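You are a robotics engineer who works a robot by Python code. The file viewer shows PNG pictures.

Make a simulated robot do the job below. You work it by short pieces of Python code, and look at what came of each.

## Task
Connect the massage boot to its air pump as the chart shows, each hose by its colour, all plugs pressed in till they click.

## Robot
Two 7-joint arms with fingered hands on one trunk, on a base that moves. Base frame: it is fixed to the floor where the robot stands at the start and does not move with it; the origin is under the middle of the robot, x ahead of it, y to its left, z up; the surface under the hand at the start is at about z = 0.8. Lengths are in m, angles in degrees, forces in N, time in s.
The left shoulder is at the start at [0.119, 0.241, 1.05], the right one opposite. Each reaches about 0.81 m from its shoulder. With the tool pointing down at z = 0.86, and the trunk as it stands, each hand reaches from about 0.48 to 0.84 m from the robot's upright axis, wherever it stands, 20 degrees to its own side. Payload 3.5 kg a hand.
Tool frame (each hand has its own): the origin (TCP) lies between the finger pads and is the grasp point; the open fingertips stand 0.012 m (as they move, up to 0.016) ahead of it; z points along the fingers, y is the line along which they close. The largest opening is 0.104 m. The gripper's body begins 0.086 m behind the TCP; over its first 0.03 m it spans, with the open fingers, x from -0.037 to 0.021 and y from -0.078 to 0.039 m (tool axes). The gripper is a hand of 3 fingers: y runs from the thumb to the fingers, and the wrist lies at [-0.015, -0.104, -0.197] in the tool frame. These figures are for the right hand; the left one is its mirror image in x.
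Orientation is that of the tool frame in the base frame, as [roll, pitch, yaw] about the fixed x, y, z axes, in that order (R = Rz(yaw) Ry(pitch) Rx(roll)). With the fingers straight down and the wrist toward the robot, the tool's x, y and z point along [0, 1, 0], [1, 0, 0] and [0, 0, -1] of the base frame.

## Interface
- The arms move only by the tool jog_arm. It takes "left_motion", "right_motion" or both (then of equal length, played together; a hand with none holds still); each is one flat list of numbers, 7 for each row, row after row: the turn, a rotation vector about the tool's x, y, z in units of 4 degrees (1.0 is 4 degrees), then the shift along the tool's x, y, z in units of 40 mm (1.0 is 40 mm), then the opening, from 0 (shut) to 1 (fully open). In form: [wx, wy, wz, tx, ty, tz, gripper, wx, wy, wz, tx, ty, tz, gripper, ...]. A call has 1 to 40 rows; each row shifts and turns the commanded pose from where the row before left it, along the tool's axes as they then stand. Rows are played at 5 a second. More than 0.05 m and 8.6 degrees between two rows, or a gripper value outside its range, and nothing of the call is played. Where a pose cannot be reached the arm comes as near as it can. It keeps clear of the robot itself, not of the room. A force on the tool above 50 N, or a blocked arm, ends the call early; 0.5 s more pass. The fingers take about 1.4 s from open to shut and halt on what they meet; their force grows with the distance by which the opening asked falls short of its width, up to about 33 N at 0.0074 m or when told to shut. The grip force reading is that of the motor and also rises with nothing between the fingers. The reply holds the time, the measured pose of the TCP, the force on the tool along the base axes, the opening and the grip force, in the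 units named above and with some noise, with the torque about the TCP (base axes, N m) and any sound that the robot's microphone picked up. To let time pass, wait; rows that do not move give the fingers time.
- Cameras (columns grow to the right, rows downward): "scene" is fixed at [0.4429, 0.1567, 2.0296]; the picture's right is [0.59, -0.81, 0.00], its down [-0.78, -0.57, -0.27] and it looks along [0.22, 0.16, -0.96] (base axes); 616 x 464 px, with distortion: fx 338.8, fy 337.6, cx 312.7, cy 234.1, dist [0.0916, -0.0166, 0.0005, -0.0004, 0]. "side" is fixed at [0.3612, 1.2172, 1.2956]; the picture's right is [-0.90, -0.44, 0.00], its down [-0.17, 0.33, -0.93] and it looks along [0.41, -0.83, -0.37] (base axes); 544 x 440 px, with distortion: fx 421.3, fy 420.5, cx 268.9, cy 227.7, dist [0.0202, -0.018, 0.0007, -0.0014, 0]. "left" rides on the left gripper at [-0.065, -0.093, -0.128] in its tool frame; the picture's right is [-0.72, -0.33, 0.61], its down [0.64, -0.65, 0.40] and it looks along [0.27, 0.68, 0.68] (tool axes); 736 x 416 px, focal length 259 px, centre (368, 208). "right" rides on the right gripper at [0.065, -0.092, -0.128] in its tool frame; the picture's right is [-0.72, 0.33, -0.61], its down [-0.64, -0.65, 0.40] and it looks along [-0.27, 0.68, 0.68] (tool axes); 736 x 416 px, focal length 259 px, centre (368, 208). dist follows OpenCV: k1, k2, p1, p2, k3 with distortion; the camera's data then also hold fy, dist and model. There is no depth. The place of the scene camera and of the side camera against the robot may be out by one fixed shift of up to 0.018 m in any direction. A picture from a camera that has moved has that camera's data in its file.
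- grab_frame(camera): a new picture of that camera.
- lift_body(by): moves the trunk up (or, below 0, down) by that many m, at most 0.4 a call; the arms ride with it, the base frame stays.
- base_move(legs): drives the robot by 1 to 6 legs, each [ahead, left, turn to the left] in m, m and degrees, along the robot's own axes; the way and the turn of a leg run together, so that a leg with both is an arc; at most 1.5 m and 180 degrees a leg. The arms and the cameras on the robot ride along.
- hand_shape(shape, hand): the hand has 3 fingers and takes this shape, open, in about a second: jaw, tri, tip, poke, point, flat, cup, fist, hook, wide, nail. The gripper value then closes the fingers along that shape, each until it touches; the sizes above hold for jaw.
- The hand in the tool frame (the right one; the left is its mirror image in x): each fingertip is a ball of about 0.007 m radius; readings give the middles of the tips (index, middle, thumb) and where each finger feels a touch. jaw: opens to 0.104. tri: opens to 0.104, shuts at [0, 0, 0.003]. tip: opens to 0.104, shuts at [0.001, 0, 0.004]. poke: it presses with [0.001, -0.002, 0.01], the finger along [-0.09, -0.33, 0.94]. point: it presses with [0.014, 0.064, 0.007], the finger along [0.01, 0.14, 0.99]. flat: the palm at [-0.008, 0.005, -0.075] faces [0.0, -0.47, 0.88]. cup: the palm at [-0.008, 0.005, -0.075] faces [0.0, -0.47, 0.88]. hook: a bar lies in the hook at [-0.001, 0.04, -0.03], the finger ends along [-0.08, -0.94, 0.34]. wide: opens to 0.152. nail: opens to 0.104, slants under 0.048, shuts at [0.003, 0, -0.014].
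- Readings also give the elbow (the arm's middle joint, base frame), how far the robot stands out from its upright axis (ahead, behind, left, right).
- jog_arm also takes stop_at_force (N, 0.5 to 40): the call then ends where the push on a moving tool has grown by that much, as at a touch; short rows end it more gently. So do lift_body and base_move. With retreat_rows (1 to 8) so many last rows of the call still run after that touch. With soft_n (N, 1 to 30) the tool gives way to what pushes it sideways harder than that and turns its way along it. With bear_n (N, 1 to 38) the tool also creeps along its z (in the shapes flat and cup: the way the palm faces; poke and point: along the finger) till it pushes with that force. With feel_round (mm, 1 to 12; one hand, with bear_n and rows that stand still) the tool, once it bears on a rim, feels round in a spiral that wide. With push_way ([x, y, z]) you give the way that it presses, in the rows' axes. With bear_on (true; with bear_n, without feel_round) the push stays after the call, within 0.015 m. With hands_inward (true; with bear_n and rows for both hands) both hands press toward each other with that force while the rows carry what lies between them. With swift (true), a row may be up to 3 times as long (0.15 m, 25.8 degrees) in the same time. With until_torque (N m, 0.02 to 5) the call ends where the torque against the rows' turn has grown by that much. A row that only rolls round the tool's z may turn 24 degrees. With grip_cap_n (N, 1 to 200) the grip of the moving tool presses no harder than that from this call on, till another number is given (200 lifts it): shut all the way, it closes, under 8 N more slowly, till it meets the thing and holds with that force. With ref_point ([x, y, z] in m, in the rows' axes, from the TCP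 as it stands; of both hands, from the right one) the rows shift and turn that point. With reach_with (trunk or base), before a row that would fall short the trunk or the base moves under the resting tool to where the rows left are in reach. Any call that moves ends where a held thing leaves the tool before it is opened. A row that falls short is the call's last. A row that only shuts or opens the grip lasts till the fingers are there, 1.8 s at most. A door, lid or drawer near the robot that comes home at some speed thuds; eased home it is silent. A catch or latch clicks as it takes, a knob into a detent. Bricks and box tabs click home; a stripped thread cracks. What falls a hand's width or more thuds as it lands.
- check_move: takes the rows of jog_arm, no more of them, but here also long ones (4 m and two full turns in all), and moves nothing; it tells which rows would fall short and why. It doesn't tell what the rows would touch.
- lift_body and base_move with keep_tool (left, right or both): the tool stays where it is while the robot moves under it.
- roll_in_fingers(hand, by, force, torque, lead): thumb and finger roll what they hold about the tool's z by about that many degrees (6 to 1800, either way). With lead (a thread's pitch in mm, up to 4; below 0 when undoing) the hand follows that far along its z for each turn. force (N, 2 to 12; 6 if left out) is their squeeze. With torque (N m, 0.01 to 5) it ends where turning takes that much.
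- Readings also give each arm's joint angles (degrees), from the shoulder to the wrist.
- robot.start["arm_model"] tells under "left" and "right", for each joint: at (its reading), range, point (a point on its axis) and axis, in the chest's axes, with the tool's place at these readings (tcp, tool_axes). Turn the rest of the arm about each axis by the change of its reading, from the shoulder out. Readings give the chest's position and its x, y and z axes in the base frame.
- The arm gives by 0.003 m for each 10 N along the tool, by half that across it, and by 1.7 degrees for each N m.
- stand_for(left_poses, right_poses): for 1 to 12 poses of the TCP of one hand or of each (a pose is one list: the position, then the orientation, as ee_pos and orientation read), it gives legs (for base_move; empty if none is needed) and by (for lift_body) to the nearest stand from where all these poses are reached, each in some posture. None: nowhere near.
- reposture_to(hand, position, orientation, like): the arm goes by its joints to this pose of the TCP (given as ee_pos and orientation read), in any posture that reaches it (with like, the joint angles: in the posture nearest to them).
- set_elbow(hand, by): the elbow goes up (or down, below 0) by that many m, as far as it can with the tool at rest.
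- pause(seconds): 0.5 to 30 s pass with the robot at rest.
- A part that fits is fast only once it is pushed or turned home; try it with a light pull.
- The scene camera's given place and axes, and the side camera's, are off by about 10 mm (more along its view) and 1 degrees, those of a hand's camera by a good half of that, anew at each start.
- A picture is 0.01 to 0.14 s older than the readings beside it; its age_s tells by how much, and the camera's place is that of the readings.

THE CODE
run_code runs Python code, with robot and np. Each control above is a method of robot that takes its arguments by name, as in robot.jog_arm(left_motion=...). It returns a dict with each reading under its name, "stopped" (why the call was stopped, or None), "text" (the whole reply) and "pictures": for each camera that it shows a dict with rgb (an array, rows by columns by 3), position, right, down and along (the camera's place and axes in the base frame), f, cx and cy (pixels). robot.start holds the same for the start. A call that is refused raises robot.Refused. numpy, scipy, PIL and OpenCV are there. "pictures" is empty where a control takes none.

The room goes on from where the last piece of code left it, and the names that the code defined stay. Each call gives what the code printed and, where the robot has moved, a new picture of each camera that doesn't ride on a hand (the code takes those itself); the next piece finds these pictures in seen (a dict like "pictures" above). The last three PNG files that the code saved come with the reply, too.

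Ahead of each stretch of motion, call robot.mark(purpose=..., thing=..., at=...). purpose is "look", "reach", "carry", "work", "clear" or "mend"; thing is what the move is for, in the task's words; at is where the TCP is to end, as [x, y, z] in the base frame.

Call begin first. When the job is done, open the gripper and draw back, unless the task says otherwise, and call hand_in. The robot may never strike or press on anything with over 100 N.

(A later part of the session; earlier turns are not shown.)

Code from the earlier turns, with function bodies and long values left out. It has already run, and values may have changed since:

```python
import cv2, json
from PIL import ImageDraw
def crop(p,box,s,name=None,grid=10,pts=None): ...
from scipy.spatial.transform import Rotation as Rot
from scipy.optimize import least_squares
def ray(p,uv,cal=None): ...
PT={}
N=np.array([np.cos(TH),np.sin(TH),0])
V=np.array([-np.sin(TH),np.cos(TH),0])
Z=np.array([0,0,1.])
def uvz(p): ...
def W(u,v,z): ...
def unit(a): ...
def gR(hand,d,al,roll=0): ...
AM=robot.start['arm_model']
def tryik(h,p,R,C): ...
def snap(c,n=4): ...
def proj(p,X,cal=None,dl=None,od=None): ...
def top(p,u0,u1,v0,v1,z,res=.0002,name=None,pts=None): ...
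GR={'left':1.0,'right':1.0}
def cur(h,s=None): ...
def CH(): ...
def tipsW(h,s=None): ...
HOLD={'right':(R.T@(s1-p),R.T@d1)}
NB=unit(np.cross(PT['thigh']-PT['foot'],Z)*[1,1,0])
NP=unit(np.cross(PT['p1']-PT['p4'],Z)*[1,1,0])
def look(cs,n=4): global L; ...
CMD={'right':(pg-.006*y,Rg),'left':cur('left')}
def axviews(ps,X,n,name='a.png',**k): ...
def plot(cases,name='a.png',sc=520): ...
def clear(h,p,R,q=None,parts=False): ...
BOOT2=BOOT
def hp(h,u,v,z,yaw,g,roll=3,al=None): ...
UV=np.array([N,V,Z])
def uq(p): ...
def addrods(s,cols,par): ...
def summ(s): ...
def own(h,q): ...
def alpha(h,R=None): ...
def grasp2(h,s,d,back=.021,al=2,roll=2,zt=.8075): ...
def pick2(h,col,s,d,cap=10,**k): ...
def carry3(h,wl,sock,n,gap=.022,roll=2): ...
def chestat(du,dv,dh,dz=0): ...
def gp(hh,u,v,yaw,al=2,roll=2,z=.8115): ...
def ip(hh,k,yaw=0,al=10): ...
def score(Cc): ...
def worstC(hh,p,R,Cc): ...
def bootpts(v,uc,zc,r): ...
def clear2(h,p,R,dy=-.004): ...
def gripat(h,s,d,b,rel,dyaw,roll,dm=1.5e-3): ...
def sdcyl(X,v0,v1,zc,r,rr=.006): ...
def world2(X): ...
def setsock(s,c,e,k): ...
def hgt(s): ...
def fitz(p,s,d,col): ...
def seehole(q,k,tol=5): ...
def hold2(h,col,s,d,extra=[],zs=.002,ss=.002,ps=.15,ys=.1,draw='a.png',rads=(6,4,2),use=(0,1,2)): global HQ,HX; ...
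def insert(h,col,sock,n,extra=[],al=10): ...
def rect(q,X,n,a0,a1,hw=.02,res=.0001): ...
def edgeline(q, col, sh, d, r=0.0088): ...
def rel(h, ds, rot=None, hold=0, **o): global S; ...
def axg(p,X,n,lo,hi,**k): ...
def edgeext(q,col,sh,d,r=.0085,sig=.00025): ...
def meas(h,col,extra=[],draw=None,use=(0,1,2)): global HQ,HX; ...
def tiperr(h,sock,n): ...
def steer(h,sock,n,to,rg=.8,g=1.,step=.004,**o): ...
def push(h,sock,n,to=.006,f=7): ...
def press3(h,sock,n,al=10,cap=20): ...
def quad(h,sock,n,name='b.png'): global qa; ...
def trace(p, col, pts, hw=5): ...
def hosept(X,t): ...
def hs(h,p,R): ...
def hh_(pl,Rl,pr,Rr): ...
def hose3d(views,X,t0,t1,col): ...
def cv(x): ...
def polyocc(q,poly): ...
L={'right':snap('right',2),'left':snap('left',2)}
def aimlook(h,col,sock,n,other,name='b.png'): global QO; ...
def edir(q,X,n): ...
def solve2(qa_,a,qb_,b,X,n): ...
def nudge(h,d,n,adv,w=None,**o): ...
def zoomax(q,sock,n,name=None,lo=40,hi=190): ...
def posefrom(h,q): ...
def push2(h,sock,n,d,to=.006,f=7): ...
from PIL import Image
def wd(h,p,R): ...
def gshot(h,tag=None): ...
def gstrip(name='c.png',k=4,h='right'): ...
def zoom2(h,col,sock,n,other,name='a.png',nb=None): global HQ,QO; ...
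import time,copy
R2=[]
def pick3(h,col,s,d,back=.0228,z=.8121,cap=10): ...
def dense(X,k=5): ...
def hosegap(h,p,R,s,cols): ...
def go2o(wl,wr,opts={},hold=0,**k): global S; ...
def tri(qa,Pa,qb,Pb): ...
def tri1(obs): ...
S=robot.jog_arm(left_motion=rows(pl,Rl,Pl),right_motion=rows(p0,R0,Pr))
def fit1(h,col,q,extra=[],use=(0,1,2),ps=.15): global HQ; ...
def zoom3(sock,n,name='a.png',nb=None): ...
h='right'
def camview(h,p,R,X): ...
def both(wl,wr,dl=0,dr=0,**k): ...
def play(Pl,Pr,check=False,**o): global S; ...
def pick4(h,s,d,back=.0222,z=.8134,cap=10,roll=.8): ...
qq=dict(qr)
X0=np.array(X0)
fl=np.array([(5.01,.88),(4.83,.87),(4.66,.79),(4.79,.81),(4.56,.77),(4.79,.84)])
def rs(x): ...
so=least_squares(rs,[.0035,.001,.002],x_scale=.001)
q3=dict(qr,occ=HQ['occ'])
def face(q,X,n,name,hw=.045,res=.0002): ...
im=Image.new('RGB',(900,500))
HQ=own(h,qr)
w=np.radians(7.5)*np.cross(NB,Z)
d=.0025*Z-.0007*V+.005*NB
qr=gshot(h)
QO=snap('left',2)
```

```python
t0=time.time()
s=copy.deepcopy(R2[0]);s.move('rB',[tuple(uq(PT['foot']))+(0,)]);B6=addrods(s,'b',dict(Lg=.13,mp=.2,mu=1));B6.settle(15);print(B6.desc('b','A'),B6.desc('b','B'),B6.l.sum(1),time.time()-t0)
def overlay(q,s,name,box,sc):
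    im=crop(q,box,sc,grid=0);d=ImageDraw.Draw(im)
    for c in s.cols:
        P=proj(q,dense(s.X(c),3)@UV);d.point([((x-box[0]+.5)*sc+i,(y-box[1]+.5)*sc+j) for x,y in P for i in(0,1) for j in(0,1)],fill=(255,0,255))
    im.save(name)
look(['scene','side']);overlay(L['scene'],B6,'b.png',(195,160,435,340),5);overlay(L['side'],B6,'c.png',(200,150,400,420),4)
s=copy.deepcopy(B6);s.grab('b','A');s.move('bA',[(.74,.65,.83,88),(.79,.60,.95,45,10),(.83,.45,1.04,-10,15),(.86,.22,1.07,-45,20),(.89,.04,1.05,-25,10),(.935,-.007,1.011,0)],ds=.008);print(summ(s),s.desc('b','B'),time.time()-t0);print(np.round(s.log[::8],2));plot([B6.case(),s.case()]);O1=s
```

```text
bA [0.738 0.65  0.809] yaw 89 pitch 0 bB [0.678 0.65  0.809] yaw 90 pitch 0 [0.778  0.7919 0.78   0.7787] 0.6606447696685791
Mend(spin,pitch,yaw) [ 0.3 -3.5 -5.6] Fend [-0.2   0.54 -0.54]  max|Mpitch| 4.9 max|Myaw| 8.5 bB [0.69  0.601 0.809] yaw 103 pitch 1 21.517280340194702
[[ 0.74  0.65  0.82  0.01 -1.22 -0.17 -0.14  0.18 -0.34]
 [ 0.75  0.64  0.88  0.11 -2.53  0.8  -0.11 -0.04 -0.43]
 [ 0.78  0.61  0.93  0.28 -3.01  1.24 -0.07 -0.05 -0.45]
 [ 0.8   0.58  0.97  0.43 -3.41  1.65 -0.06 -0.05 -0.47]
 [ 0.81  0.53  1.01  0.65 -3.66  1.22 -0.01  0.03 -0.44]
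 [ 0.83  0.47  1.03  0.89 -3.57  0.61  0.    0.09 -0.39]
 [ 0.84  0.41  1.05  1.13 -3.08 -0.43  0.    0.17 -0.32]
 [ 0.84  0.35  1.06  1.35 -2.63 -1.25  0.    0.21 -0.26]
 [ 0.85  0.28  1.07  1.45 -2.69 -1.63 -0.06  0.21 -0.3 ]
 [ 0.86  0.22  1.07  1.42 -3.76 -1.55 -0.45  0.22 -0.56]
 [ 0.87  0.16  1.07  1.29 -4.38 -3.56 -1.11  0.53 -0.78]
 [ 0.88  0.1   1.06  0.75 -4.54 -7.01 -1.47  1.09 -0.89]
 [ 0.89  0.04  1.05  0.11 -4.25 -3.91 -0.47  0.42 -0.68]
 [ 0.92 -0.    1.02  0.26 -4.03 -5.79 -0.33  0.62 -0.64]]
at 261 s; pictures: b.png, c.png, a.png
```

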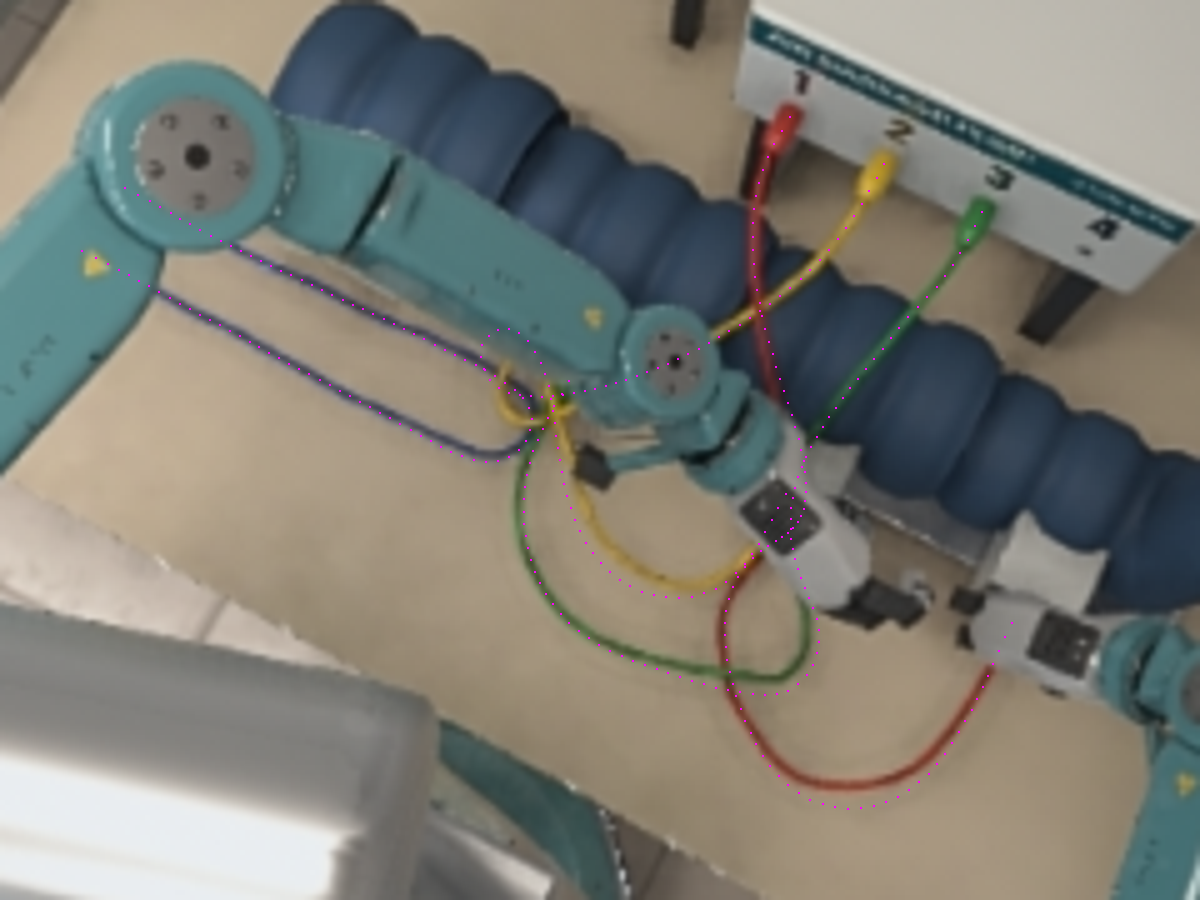

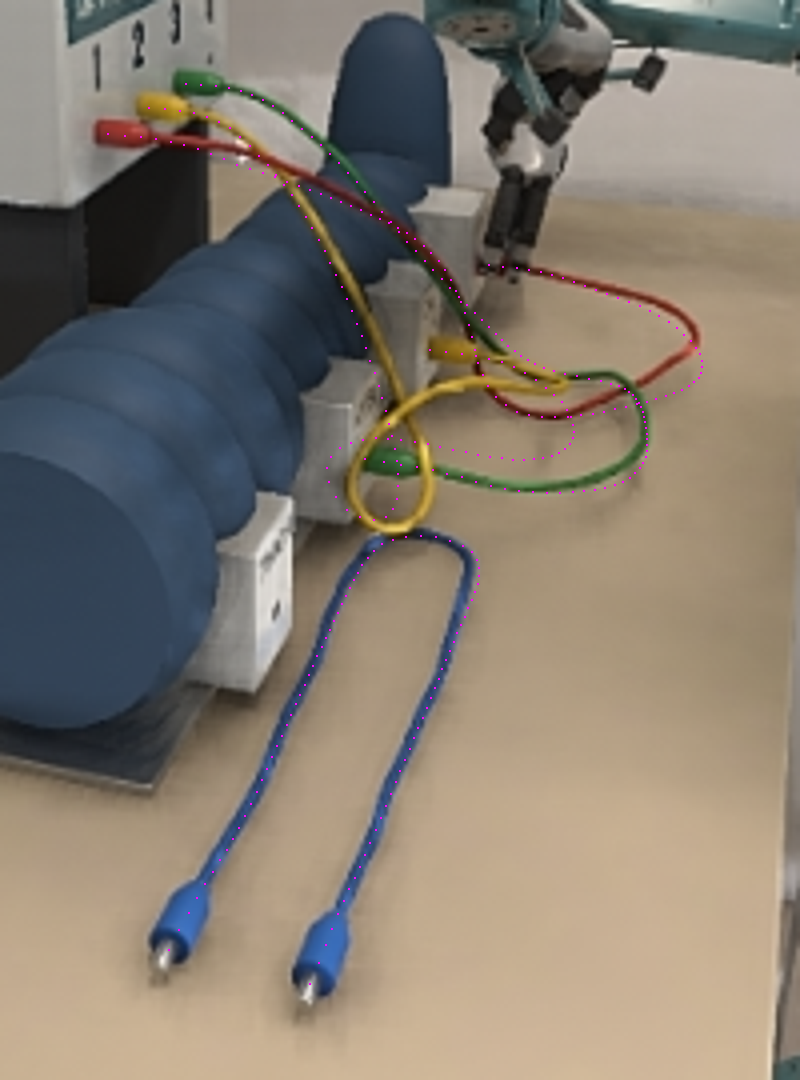

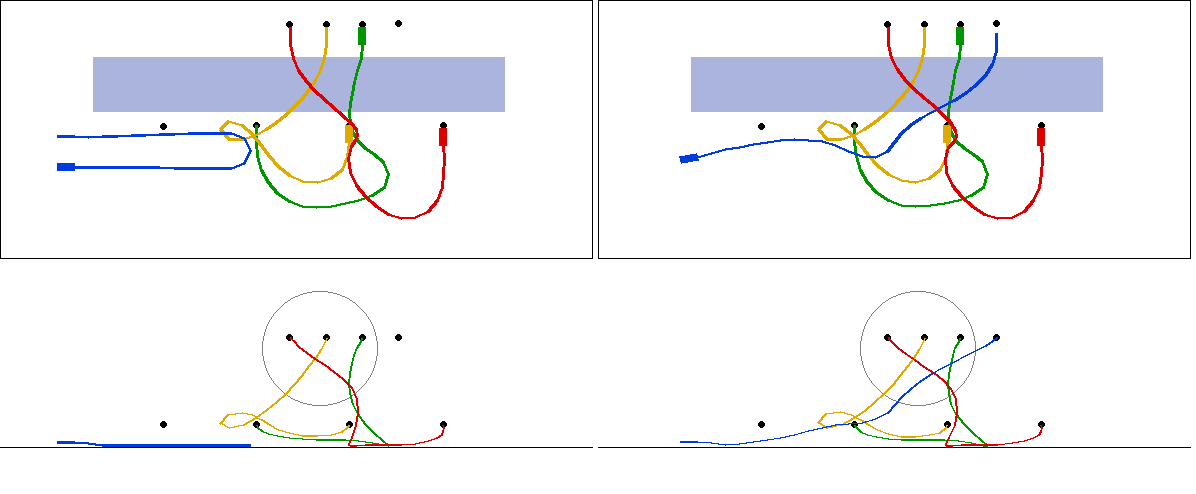

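```python
t0=time.time()
s=copy.deepcopy(B6);s.grab('b','A');s.move('bA',[(.74,.65,.83,88),(.775,.60,.94,50,20),(.80,.45,1.03,0,30),(.81,.27,1.07,-45,35)],ds=.009);print(summ(s));print(np.round(s.log[::8],2));O2=s;cs=[];OO=[]
for wl in [[(.83,.05,1.07,-55,30),(.84,-.10,1.04,-50,20),(.89,-.06,1.02,-15,5),(.935,-.007,1.011,0)],
           [(.80,.05,1.05,-60,25),(.79,-.12,1.01,-55,15),(.87,-.06,1.015,-5,5),(.935,-.007,1.011,0)]]:
    s=copy.deepcopy(O2);s.move('bA',wl,ds=.009);print(summ(s),s.desc('b','B'),round(time.time()-t0));print(np.round(s.log[::7],2));cs.append(s.case());OO.append(s)
plot([O2.case()]+cs)
```

```text
Mend(spin,pitch,yaw) [ 1.6 -1.6 -2.5] Fend [-0.05  0.23 -0.16]  max|Mpitch| 3.0 max|Myaw| 2.5
[[ 0.74  0.65  0.82  0.01 -1.28 -0.21 -0.16  0.19 -0.35]
 [ 0.75  0.64  0.88  0.12 -2.24  0.66 -0.08 -0.02 -0.4 ]
 [ 0.77  0.61  0.93  0.31 -2.54  0.72 -0.02  0.02 -0.4 ]
 [ 0.78  0.57  0.97  0.59 -2.88  0.59 -0.02  0.07 -0.39]
 [ 0.79  0.51  1.    0.99 -2.99 -0.37 -0.    0.18 -0.34]
 [ 0.8   0.44  1.03  1.33 -2.71 -1.12 -0.03  0.22 -0.28]
 [ 0.81  0.38  1.05  1.6  -2.18 -1.85 -0.06  0.25 -0.21]
 [ 0.81  0.31  1.07  1.71 -1.61 -2.3  -0.07  0.25 -0.17]]
Mend(spin,pitch,yaw) [ 0.5 -1.4 -2.2] Fend [ 0.25 -0.06 -0.2 ]  max|Mpitch| 3.1 max|Myaw| 7.1 bB [0.697 0.601 0.809] yaw 109 pitch -1 22
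[[ 0.81  0.26  1.07  1.65 -1.49 -2.56 -0.05  0.24 -0.16]
 [ 0.82  0.2   1.07  1.54 -1.52 -2.86 -0.01  0.22 -0.17]
 [ 0.82  0.14  1.07  1.36 -1.94 -2.84 -0.24  0.26 -0.29]
 [ 0.83  0.07  1.07  1.32 -3.08 -7.11 -3.58  1.39 -0.8 ]
 [ 0.83  0.01  1.07  0.65 -1.63 -3.29 -1.12  0.44 -0.4 ]
 [ 0.83 -0.05  1.06  0.5  -1.81 -4.34 -1.21  0.6  -0.44]
 [ 0.84 -0.1   1.04  0.61 -1.86 -6.02 -1.33  0.87 -0.47]
 [ 0.86 -0.09  1.03  0.61 -2.49 -5.45 -0.44  0.59 -0.46]
 [ 0.89 -0.06  1.02  0.55 -2.49 -4.23 -0.01  0.28 -0.37]
 [ 0.93 -0.01  1.01  0.44 -1.4  -1.95  0.25 -0.09 -0.2 ]]
Mend(spin,pitch,yaw) [-0.  -3.  -2.4] Fend [-0.02  0.11 -0.42]  max|Mpitch| 3.6 max|Myaw| 7.6 bB [0.704 0.592 0.809] yaw 107 pitch -0 40
[[ 0.81  0.26  1.07  1.66 -1.5  -2.57 -0.05  0.24 -0.16]
 [ 0.81  0.2   1.07  1.63 -1.41 -2.91 -0.    0.23 -0.16]
 [ 0.8   0.14  1.06  1.49 -1.69 -2.99 -0.06  0.23 -0.22]
 [ 0.8   0.07  1.05  1.37 -3.06 -5.92 -2.01  1.01 -0.68]
 [ 0.8   0.01  1.04  1.17 -1.86 -3.78 -1.05  0.51 -0.42]
 [ 0.79 -0.05  1.03  0.76 -2.39 -5.75 -1.92  0.93 -0.58]
 [ 0.79 -0.11  1.01  0.42 -1.82 -4.74 -0.94  0.62 -0.44]
 [ 0.8  -0.11  1.01  0.3  -2.84 -5.36 -0.44  0.58 -0.52]
 [ 0.83 -0.09  1.01  0.19 -3.22 -4.84 -0.07  0.37 -0.48]
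 [ 0.87 -0.06  1.01  0.11 -3.55 -4.56  0.03  0.29 -0.48]
 [ 0.91 -0.02  1.01 -0.01 -2.9  -2.3   0.06  0.06 -0.38]]
at 261 s; pictures: a.png
```

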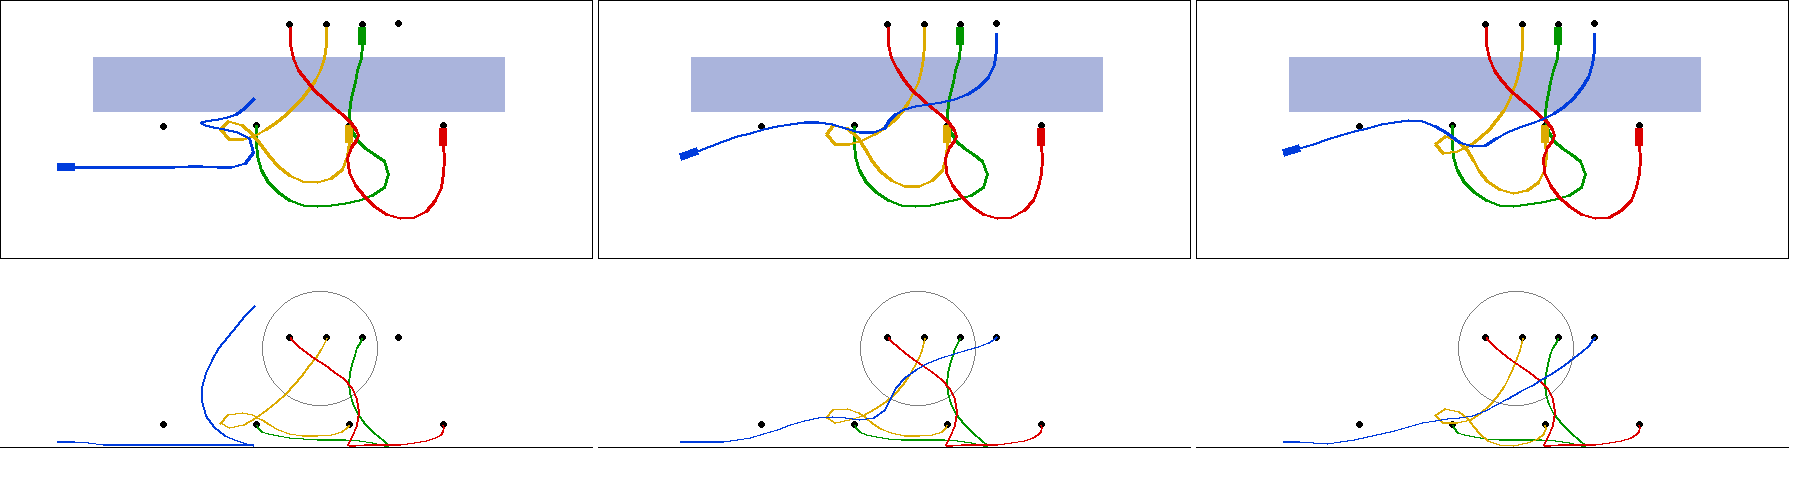

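```python
t0=time.time();cs=[];OO=[]
for wa in [[(.74,.65,.83,88),(.76,.63,1.0,60,30),(.78,.53,1.15,10,45),(.80,.32,1.15,-45,40)],
           [(.74,.66,.83,88),(.76,.70,.98,70,25),(.79,.58,1.10,15,35),(.80,.32,1.10,-45,35)]]:
    s=copy.deepcopy(B6);s.grab('b','A');s.move('bA',wa,ds=.01);print(np.round(s.log[::8],2));cs.append(s.case())
    s.move('bA',[(.83,.05,1.08,-50,28),(.85,-.085,1.04,-40,18),(.895,-.05,1.02,-12,5),(.935,-.007,1.011,0)],ds=.01);print(summ(s),s.desc('b','B'),round(time.time()-t0));print(np.round(s.log[::6],2));cs.append(s.case());OO.append(s)
plot(cs)
```

```text
[[ 0.74  0.65  0.82  0.01 -1.33 -0.27 -0.19  0.21 -0.35]
 [ 0.75  0.65  0.9   0.11 -2.13  0.6  -0.35 -0.05 -0.43]
 [ 0.76  0.63  0.98  0.18 -2.01  1.51 -0.52 -0.14 -0.42]
 [ 0.77  0.61  1.05  0.26 -2.67  2.42 -0.52 -0.22 -0.47]
 [ 0.77  0.58  1.12  0.27 -3.49  2.71 -0.54 -0.26 -0.54]
 [ 0.78  0.53  1.15  0.3  -3.54  2.27 -0.47 -0.19 -0.5 ]
 [ 0.79  0.47  1.15  0.5  -4.01  1.6  -0.39 -0.1  -0.52]
 [ 0.79  0.39  1.15  0.85 -2.57  0.01 -0.26  0.06 -0.3 ]
 [ 0.8   0.32  1.15  0.91 -1.42 -0.55 -0.19  0.09 -0.18]]
Mend(spin,pitch,yaw) [ 1.3 -2.3 -2.8] Fend [-0.12  0.21 -0.34]  max|Mpitch| 3.2 max|Myaw| 9.2 bB [0.678 0.589 0.809] yaw 91 pitch -1 24
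[[ 0.8   0.31  1.15  0.94 -1.13 -0.72 -0.18  0.1  -0.15]
 [ 0.81  0.25  1.13  1.04 -0.08 -1.19 -0.12  0.11 -0.07]
 [ 0.81  0.19  1.12  1.14  0.31 -1.37 -0.09  0.09 -0.07]
 [ 0.82  0.14  1.1   1.23  0.24 -1.32 -0.11  0.07 -0.1 ]
 [ 0.83  0.08  1.09  1.33 -0.85 -2.26 -0.54  0.23 -0.24]
 [ 0.83  0.02  1.07  1.5  -2.38 -5.62 -1.87  0.94 -0.54]
 [ 0.84 -0.04  1.06  1.46 -1.33 -6.   -1.39  0.9  -0.34]
 [ 0.85 -0.08  1.04  1.45 -1.71 -4.26 -0.74  0.51 -0.37]
 [ 0.87 -0.07  1.03  1.44 -2.37 -4.39 -0.44  0.47 -0.4 ]
 [ 0.9  -0.05  1.02  1.42 -2.69 -3.93 -0.23  0.36 -0.39]
 [ 0.94 -0.01  1.01  1.35 -2.24 -2.65 -0.12  0.18 -0.33]]
[[ 0.74  0.65  0.82  0.01 -1.25  0.02 -0.65  0.03 -0.36]
 [ 0.75  0.68  0.89  0.09 -2.06  0.56 -0.53 -0.06 -0.44]
 [ 0.76  0.7   0.97  0.02 -1.69  3.34 -1.9  -0.55 -0.5 ]
 [ 0.77  0.68  1.03  0.2  -3.67  5.12 -1.62 -0.79 -0.79]
 [ 0.78  0.64  1.08  0.43 -6.64  6.76 -1.59 -1.05 -1.28]
 [ 0.79  0.58  1.1   0.81 -4.26  2.54 -0.46 -0.21 -0.63]
 [ 0.8   0.51  1.1   0.72 -2.85  0.61 -0.19  0.05 -0.35]
 [ 0.8   0.43  1.1   0.93 -1.23 -0.96 -0.14  0.17 -0.16]
 [ 0.8   0.35  1.1   1.15 -0.04 -1.51 -0.12  0.17 -0.07]]
Mend(spin,pitch,yaw) [ 1.3 -2.3 -2.9] Fend [-0.12  0.22 -0.34]  max|Mpitch| 2.8 max|Myaw| 9.3 bB [0.68  0.591 0.809] yaw 91 pitch -1 48
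[[ 0.8   0.31  1.1   1.23  0.31 -1.68 -0.11  0.16 -0.05]
 [ 0.81  0.25  1.1   1.39  0.47 -1.83 -0.07  0.14 -0.05]
 [ 0.81  0.19  1.09  1.56  0.16 -1.78 -0.07  0.11 -0.09]
 [ 0.82  0.13  1.09  1.53 -0.77 -1.89 -0.1   0.12 -0.17]
 [ 0.83  0.08  1.08  1.38 -2.85 -4.81 -1.41  0.73 -0.58]
 [ 0.83  0.02  1.07  1.31 -2.32 -7.23 -2.24  1.25 -0.57]
 [ 0.84 -0.04  1.06  1.28 -2.05 -9.26 -2.35  1.63 -0.53]
 [ 0.85 -0.08  1.04  1.33 -1.66 -4.25 -0.68  0.5  -0.35]
 [ 0.87 -0.07  1.03  1.43 -2.37 -4.48 -0.43  0.48 -0.4 ]
 [ 0.9  -0.05  1.02  1.42 -2.69 -4.01 -0.23  0.37 -0.39]
 [ 0.94 -0.01  1.01  1.34 -2.24 -2.7  -0.12  0.19 -0.33]]
at 261 s; pictures: a.png
```

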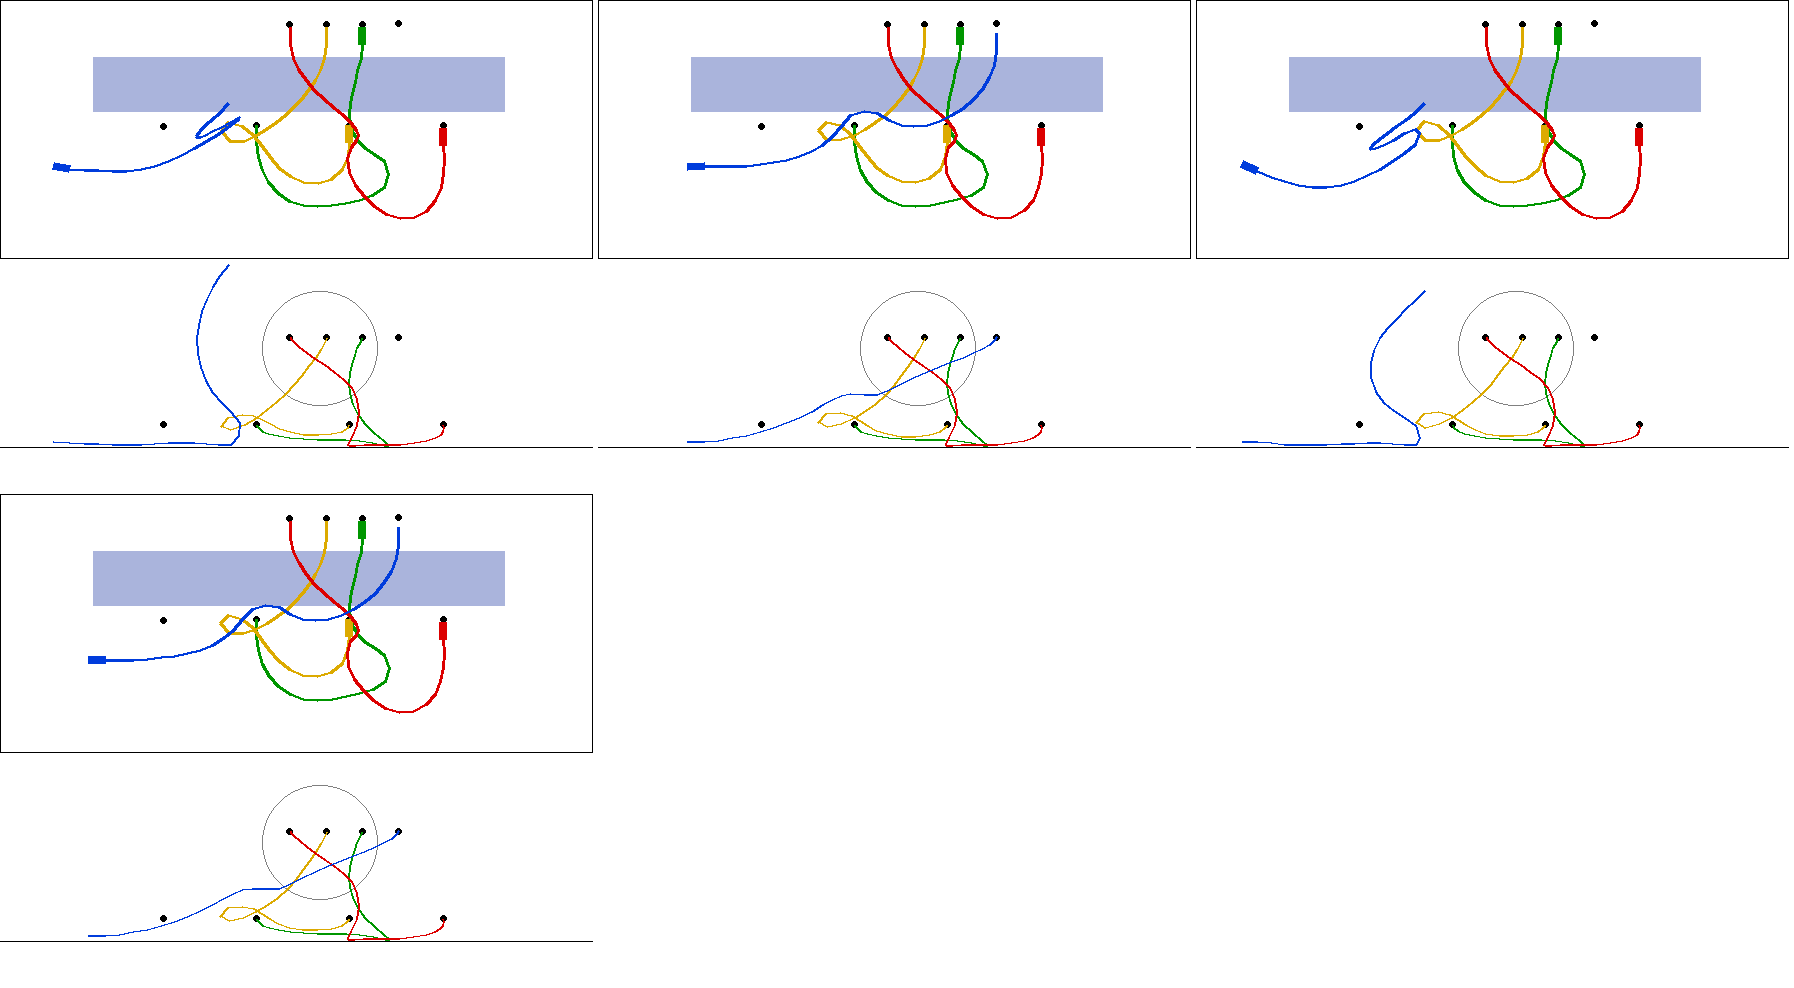

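```python
C=CH();HOLD['left']=(np.array([.0218,-.001,.0044]),unit(np.array([.997,-.04,.03])))
WA=[(.738,.652,.83,88),(.76,.63,1.0,60,28),(.78,.53,1.14,10,40),(.80,.32,1.14,-48,35),(.83,.05,1.08,-60,25),(.85,-.095,1.04,-48,16),(.895,-.055,1.02,-14,5)]
wA=carry3('left',WA,'p4',NP,roll=0)
RV=hp('right',.906,-.16,1.122,39,.3,10,38);RT=hp('right',.715,.335,.985,35,.3,15,34)
TS={'pickA':('left',)+grasp2('left',W(.738,.65,.809),V),'hi':('left',)+wA[2][:2],'over':('left',)+wA[5][:2],'p4':('left',PT['p4']-.022*N+.004*Z,gR('left',N,11,0)),'p4a':('left',PT['p4']-.034*N+.004*Z,gR('left',N,2,0)),
 'pickB':('left',)+grasp2('left',W(.68,.59,.809),V),'thigh':('left',PT['thigh']-.022*N+.004*Z,gR('left',N,10,0)),'RV':('right',)+RV[:2],'RT':('right',)+RT[:2]}
print(S['robot x, y, heading'],S['stands out'],score(C))
for du,dv,dh in[(0,0,-15),(.01,-.05,-12),(.01,-.09,-10),(.01,-.09,-14),(.02,-.12,-8),(.02,-.12,-4)]:
    Cc=chestat(du,dv,dh);print((du,dv,dh),score(Cc),'| ik',[round(tryik(hh,p,R,Cc)[0]) for hh,p,R in TS.values()],'Rsh',np.round(uvz(Cc[0]+Cc[1]@np.array(AM['right']['point'][1])),2))
print(camview('right',*RV[:2],PT['p4']),camview('right',*RT[:2],PT['thigh']),[hh_(a,b,*RV[:2])[0] for a,b,g in wA[4:]],hh_(*TS['thigh'][1:],*RT[:2])[0])
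```

```text
[0.2875, 0.2759, 10.4] [0.436, 0.24, 0.299, 0.517] pickA 0.395 hi 0.293 over 0.682 p4 0.661 p4a 0.676 pickB 0.336 thigh 0.414 RV 0.612 RT 0.396
Traceback (most recent call last):
  File "code221", line 9, in <module>
    Cc=chestat(du,dv,dh);print((du,dv,dh),score(Cc),'| ik',[round(tryik(hh,p,R,Cc)[0]) for hh,p,R in TS.values()],'Rsh',np.round(uvz(Cc[0]+Cc[1]@np.array(AM['right']['point'][1])),2))
  File "code107", line 4, in chestat
    c=Rz(-hd)@(C[0]-B);A=Rz(-hd)@C[1];c0=np.array(st['chest position']);A0=np.array(st['chest axes']).T;f=-dz/.2
                                                  ~~^^^^^^^^^^^^^^^^^^
IndexError: only integers, slices (`:`), ellipsis (`...`), numpy.newaxis (`None`) and integer or boolean arrays are valid indices
at 261 s; pictures: none, as the robot has not moved
```

```python
st=robot.start
for du,dv,dh in[(0,0,-15),(.01,-.05,-12),(.01,-.09,-10),(.01,-.09,-14),(.02,-.12,-8),(.02,-.12,-4),(.02,-.06,-16)]:
    Cc=chestat(du,dv,dh);print((du,dv,dh),score(Cc),'| ik',[round(tryik(hh,p,R,Cc)[0]) for hh,p,R in TS.values()],'Rsh',np.round(uvz(Cc[0]+Cc[1]@np.array(AM['right']['point'][1])),2))
print(camview('right',*RV[:2],PT['p4']),camview('right',*RT[:2],PT['thigh']),[hh_(a,b,*RV[:2])[0] for a,b,g in wA[4:]],hh_(*TS['thigh'][1:],*RT[:2])[0])
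print(uvz(C[0]),uvz(np.array(S['robot x, y, heading'][:2]+[0])))
```

```text
(0, 0, -15) pickA 0.367 hi 0.252 over 0.624 p4 0.600 p4a 0.615 pickB 0.311 thigh 0.369 RV 0.663 RT 0.454 | ik [31, 4, -70, -22, -36, 17, 31, -77, 27] Rsh [ 0.32 -0.02  1.25]
(0.01, -0.05, -12) pickA 0.392 hi 0.283 over 0.596 p4 0.576 p4a 0.592 pickB 0.332 thigh 0.384 RV 0.620 RT 0.456 | ik [37, 11, -16, 13, -12, 22, 35, -37, 21] Rsh [ 0.34 -0.07  1.25]
(0.01, -0.09, -10) pickA 0.419 hi 0.316 over 0.579 p4 0.564 p4a 0.580 pickB 0.356 thigh 0.405 RV 0.597 RT 0.471 | ik [44, 18, 5, 19, 12, 28, 41, -15, 16] Rsh [ 0.35 -0.1   1.25]
(0.01, -0.09, -14) pickA 0.416 hi 0.310 over 0.562 p4 0.547 p4a 0.563 pickB 0.353 thigh 0.397 RV 0.612 RT 0.484 | ik [43, 17, 17, 27, 23, 27, 38, -30, 13] Rsh [ 0.33 -0.11  1.25]
(0.02, -0.12, -8) pickA 0.436 hi 0.335 over 0.561 p4 0.549 p4a 0.566 pickB 0.371 thigh 0.417 RV 0.569 RT 0.474 | ik [49, 23, 14, 24, 20, 32, 44, 20, 12] Rsh [ 0.37 -0.13  1.25]
(0.02, -0.12, -4) pickA 0.441 hi 0.342 over 0.578 p4 0.566 p4a 0.583 pickB 0.375 thigh 0.426 RV 0.554 RT 0.460 | ik [51, 24, 3, 16, 5, 33, 46, 24, 16] Rsh [ 0.39 -0.13  1.25]
(0.02, -0.06, -16) pickA 0.390 hi 0.279 over 0.565 p4 0.545 p4a 0.561 pickB 0.331 thigh 0.372 RV 0.623 RT 0.467 | ik [37, 10, 14, 26, 23, 22, 32, -40, 15] Rsh [ 0.34 -0.08  1.25]
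(array([ 0.87 , -0.318,  1.168]), array([310., 267.]), np.float64(0.358), array([0.  , 0.45, 0.89])) (array([0.675, 0.177, 1.03 ]), array([271., 278.]), np.float64(0.338), array([-0.  ,  0.57,  0.82])) [np.float64(0.19), np.float64(0.06), np.float64(0.054), np.float64(0.096)] 0.079
[0.3556 0.2313 1.2541] [0.3245 0.2312 0.    ]
at 261 s; pictures: none, as the robot has not moved
```

```python
DB=(.015,-.125,-8);Bp=np.array(S['robot x, y, heading'][:2]+[0]);Rb=Rot.from_euler('z',DB[2],degrees=True).as_matrix()
before=lambda p,R:(Bp+Rb.T@(p-Bp-DB[0]*N-DB[1]*V),Rb.T@R)
a,b=before(RV[0]-.05*N,RV[1]);print(uvz(a))
h='right';p,R=cur(h);CMD[h]=(p-.003*N+.001*Z,R);GR[h]=.28
wr=[(W(.712,-.093,.895),R,.28),hp(h,.75,-.05,1.01,22,.28,5,22),(a,b,.28)]
sA,dA=W(.738,.65,.809),V;pg,Rg=grasp2('left',sA,dA,back=.0218,roll=.8)
wlft=[hp('left',.725,.25,1.02,10,.3,8,20),hp('left',.735,.52,.97,65,.28,2,6),(pg+.075*Z,Rg,.28)]
Pl,Pr=both(wlft,wr,dr=2,step=.04,dstep=7.5);play(Pl,Pr,True)
print(np.round(np.array([[hh_(a[0],a[1],b[0],b[1])[0],hosegap('left',a[0],a[1],B6,'ygr'),hosegap('right',b[0],b[1],B6,'ygr'),clear2('right',b[0],b[1])[0],clear2('right',b[0],b[1])[2],clear2('left',a[0],a[1])[2],wd('left',a[0],a[1])] for a,b in zip(Pl,Pr)]).T,3))
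```

```text
[0.873  0.0395 1.122 ]
19 every row is in reach
[[0.09  0.116 0.147 0.17  0.185 0.201 0.218 0.24  0.267 0.294 0.324 0.356 0.387 0.419 0.454 0.484 0.501 0.512 0.518]
 [0.069 0.065 0.07  0.084 0.09  0.099 0.11  0.124 0.137 0.136 0.141 0.15  0.166 0.186 0.208 0.23  0.253 0.269 0.272]
 [0.012 0.012 0.014 0.033 0.066 0.096 0.127 0.124 0.117 0.113 0.11  0.104 0.102 0.102 0.102 0.102 0.102 0.102 0.102]
 [0.195 0.195 0.202 0.214 0.214 0.204 0.191 0.177 0.161 0.138 0.112 0.084 0.065 0.056 0.056 0.056 0.056 0.056 0.056]
 [0.042 0.042 0.048 0.061 0.07  0.078 0.085 0.096 0.11  0.125 0.142 0.159 0.17  0.175 0.175 0.175 0.175 0.175 0.175]
 [0.097 0.103 0.109 0.115 0.119 0.122 0.121 0.117 0.112 0.106 0.098 0.09  0.081 0.072 0.062 0.045 0.028 0.02  0.017]
 [0.453 0.428 0.396 0.368 0.344 0.323 0.306 0.291 0.281 0.274 0.272 0.274 0.28  0.289 0.299 0.315 0.334 0.347 0.354]]
at 261 s; pictures: scene, side
```

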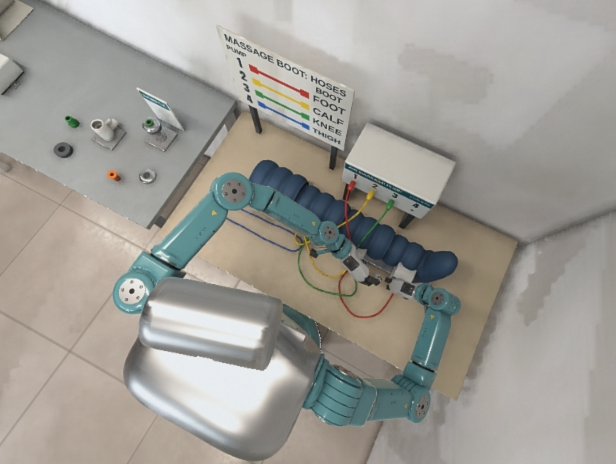

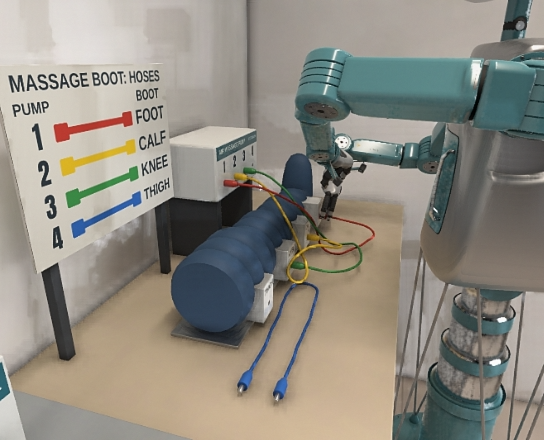

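```python
print(np.round([clear('left',a[0],a[1])[1] for a in Pl],3),np.round([clear('left',pg+z*Z,Rg)[1] for z in(.075,.04,0)],3))
top(L['scene'],.6,1.0,.35,.8,.806,res=.0005,name='a.png');top(L['side'],.6,1.0,.35,.8,.806,res=.0005,name='b.png')
X=BOOT2[0] if isinstance(BOOT2,tuple) else BOOT2;print(np.round(BOOT2[0],3),np.round(BOOT2[1],3))
```

```text
[0.093 0.098 0.102 0.1   0.103 0.105 0.104 0.099 0.089 0.076 0.067 0.057 0.046 0.036 0.026 0.016 0.016 0.023 0.028] [0.028 0.025 0.031]
[[ 0.85   0.53   0.888]
 [ 0.85   0.36   0.88 ]
 [ 0.85   0.18   0.872]
 [ 0.85   0.     0.864]
 [ 0.85  -0.17   0.858]
 [ 0.85  -0.19   0.95 ]] [0.08  0.072 0.063 0.055 0.04 ]
at 261 s; pictures: a.png, b.png
```

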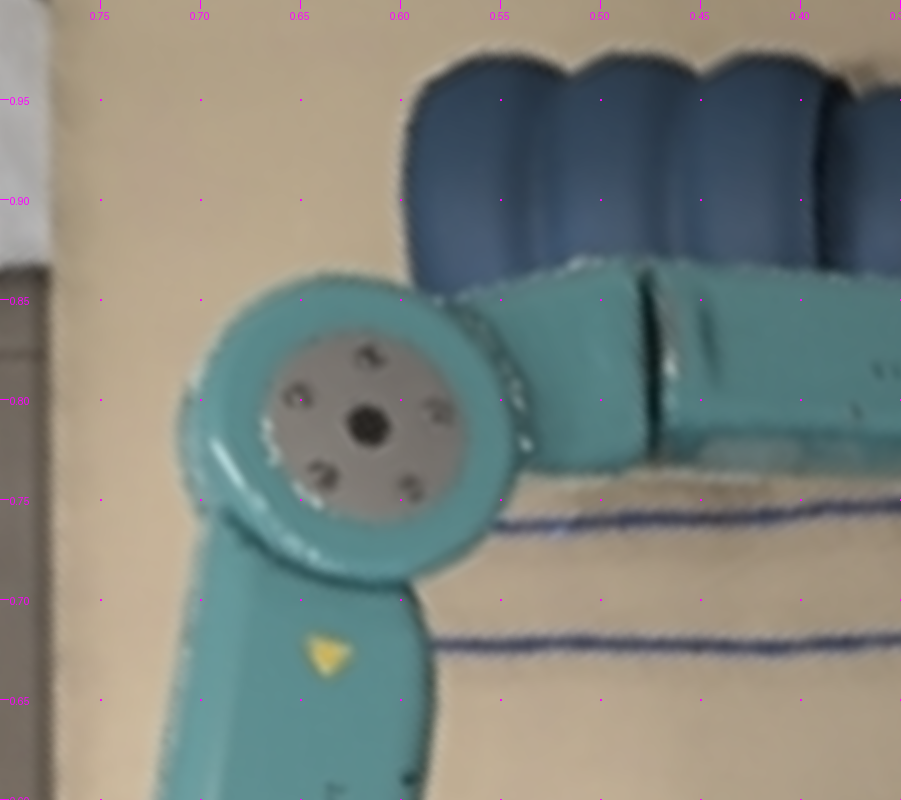

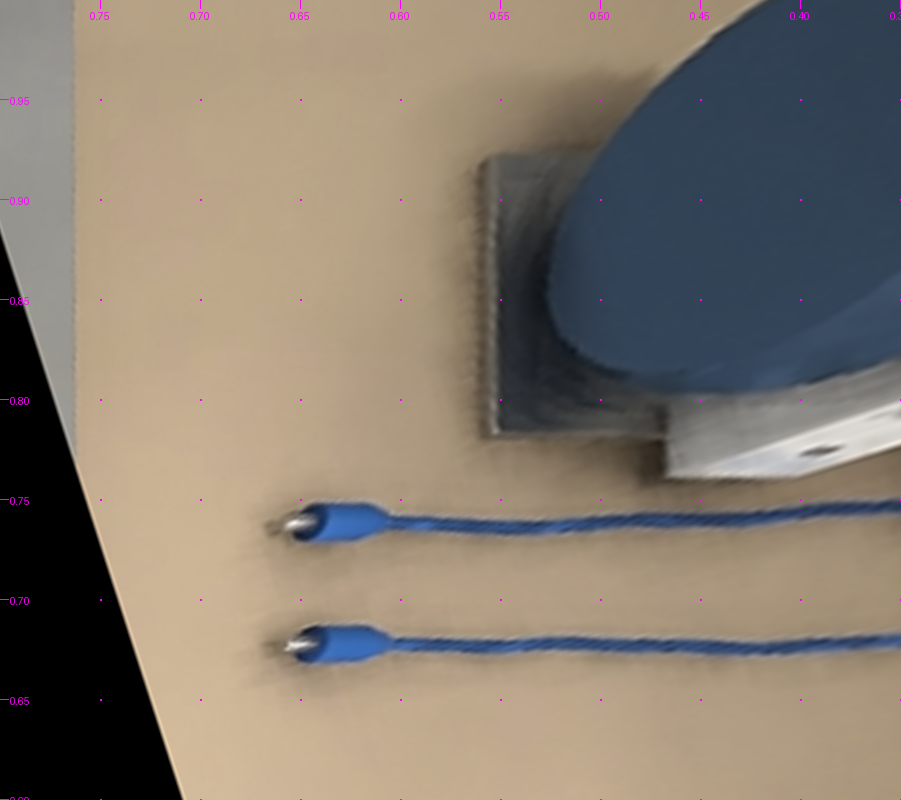

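```python
robot.mark(purpose='clear',thing='red hose plug in the FOOT socket',at=[float(x) for x in wr[0][0]])
h='right';GR[h]=.28;rel(h,[-.003*N,-.004*N]);CMD[h]=cur(h)
robot.mark(purpose='reach',thing='far plug of the blue hose',at=[float(x) for x in pg])
wlft=[hp('left',.725,.25,1.02,10,.3,8,20),hp('left',.722,.53,.975,65,.28,2,6),(pg+.075*Z,Rg,.28)]
Pl,Pr=both(wlft,wr,dr=1,step=.04,dstep=7.5);play(Pl,Pr)
look(['left','right'],2)
Image.fromarray(L['right']['rgb']).resize((1472,832),Image.LANCZOS).save('a.png');Image.fromarray(L['left']['rgb']).resize((1472,832),Image.LANCZOS).save('c.png')
axviews([dict(seen['side'],name='side')],PT['foot'],NB,'b.png',a0=-.07,a1=.01)
```

```text
t 262.3 stopped None
right uvz [ 0.7373 -0.0942  0.848 ] rpy [-179.8, 10.7, -169.0] F(uvz) [-0.9 -0.4  0.2] w 0.0183 gf 0.0 
   tips [[0.0076, 0.0163, 0.0048], [-0.0116, 0.018, 0.004], [0.0035, -0.0164, 0.0027]] q [10.4, 43.4, -2.6, 93.7, -100.1, 84.0, 90.3] elbow [ 0.4409 -0.2094  1.0344]
  > right joints allow a turn about the tool's z of: [90.0, -130.0]
   moved [ 0.0009 -0.0005  0.0013]
t 266.6 stopped None
left uvz [0.7371 0.6287 0.8852] rpy [179.3, -1.7, 98.5] F(uvz) [-0.5  0.1  0.2] w 0.0306 gf 0.0 
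   tips [[-0.0061, 0.0225, 0.0045], [0.0112, 0.0215, 0.0036], [0.0006, -0.0226, 0.0031]] q [90.1, 79.3, -120.9, 116.3, 28.1, -37.5, 70.1] elbow [0.433  0.7681 1.2313]
right uvz [0.8709 0.039  1.1226] rpy [168.0, 37.1, -132.1] F(uvz) [ 0.1 -0.1  0.7] w 0.0298 gf 0.0 
   tips [[0.0056, 0.0217, 0.0034], [-0.0107, 0.0222, 0.0041], [-0.0001, -0.0222, 0.003]] q [68.9, 33.1, -28.3, 63.8, -72.6, 105.4, 66.7] elbow [ 0.6354 -0.1505  1.1624]
  > left joints allow a turn about the tool's z of: [10.0, -130.0]
  > right joints allow a turn about the tool's z of: [90.0, -250.0]
at 267 s; pictures: scene, side, a.png, c.png, b.png
```

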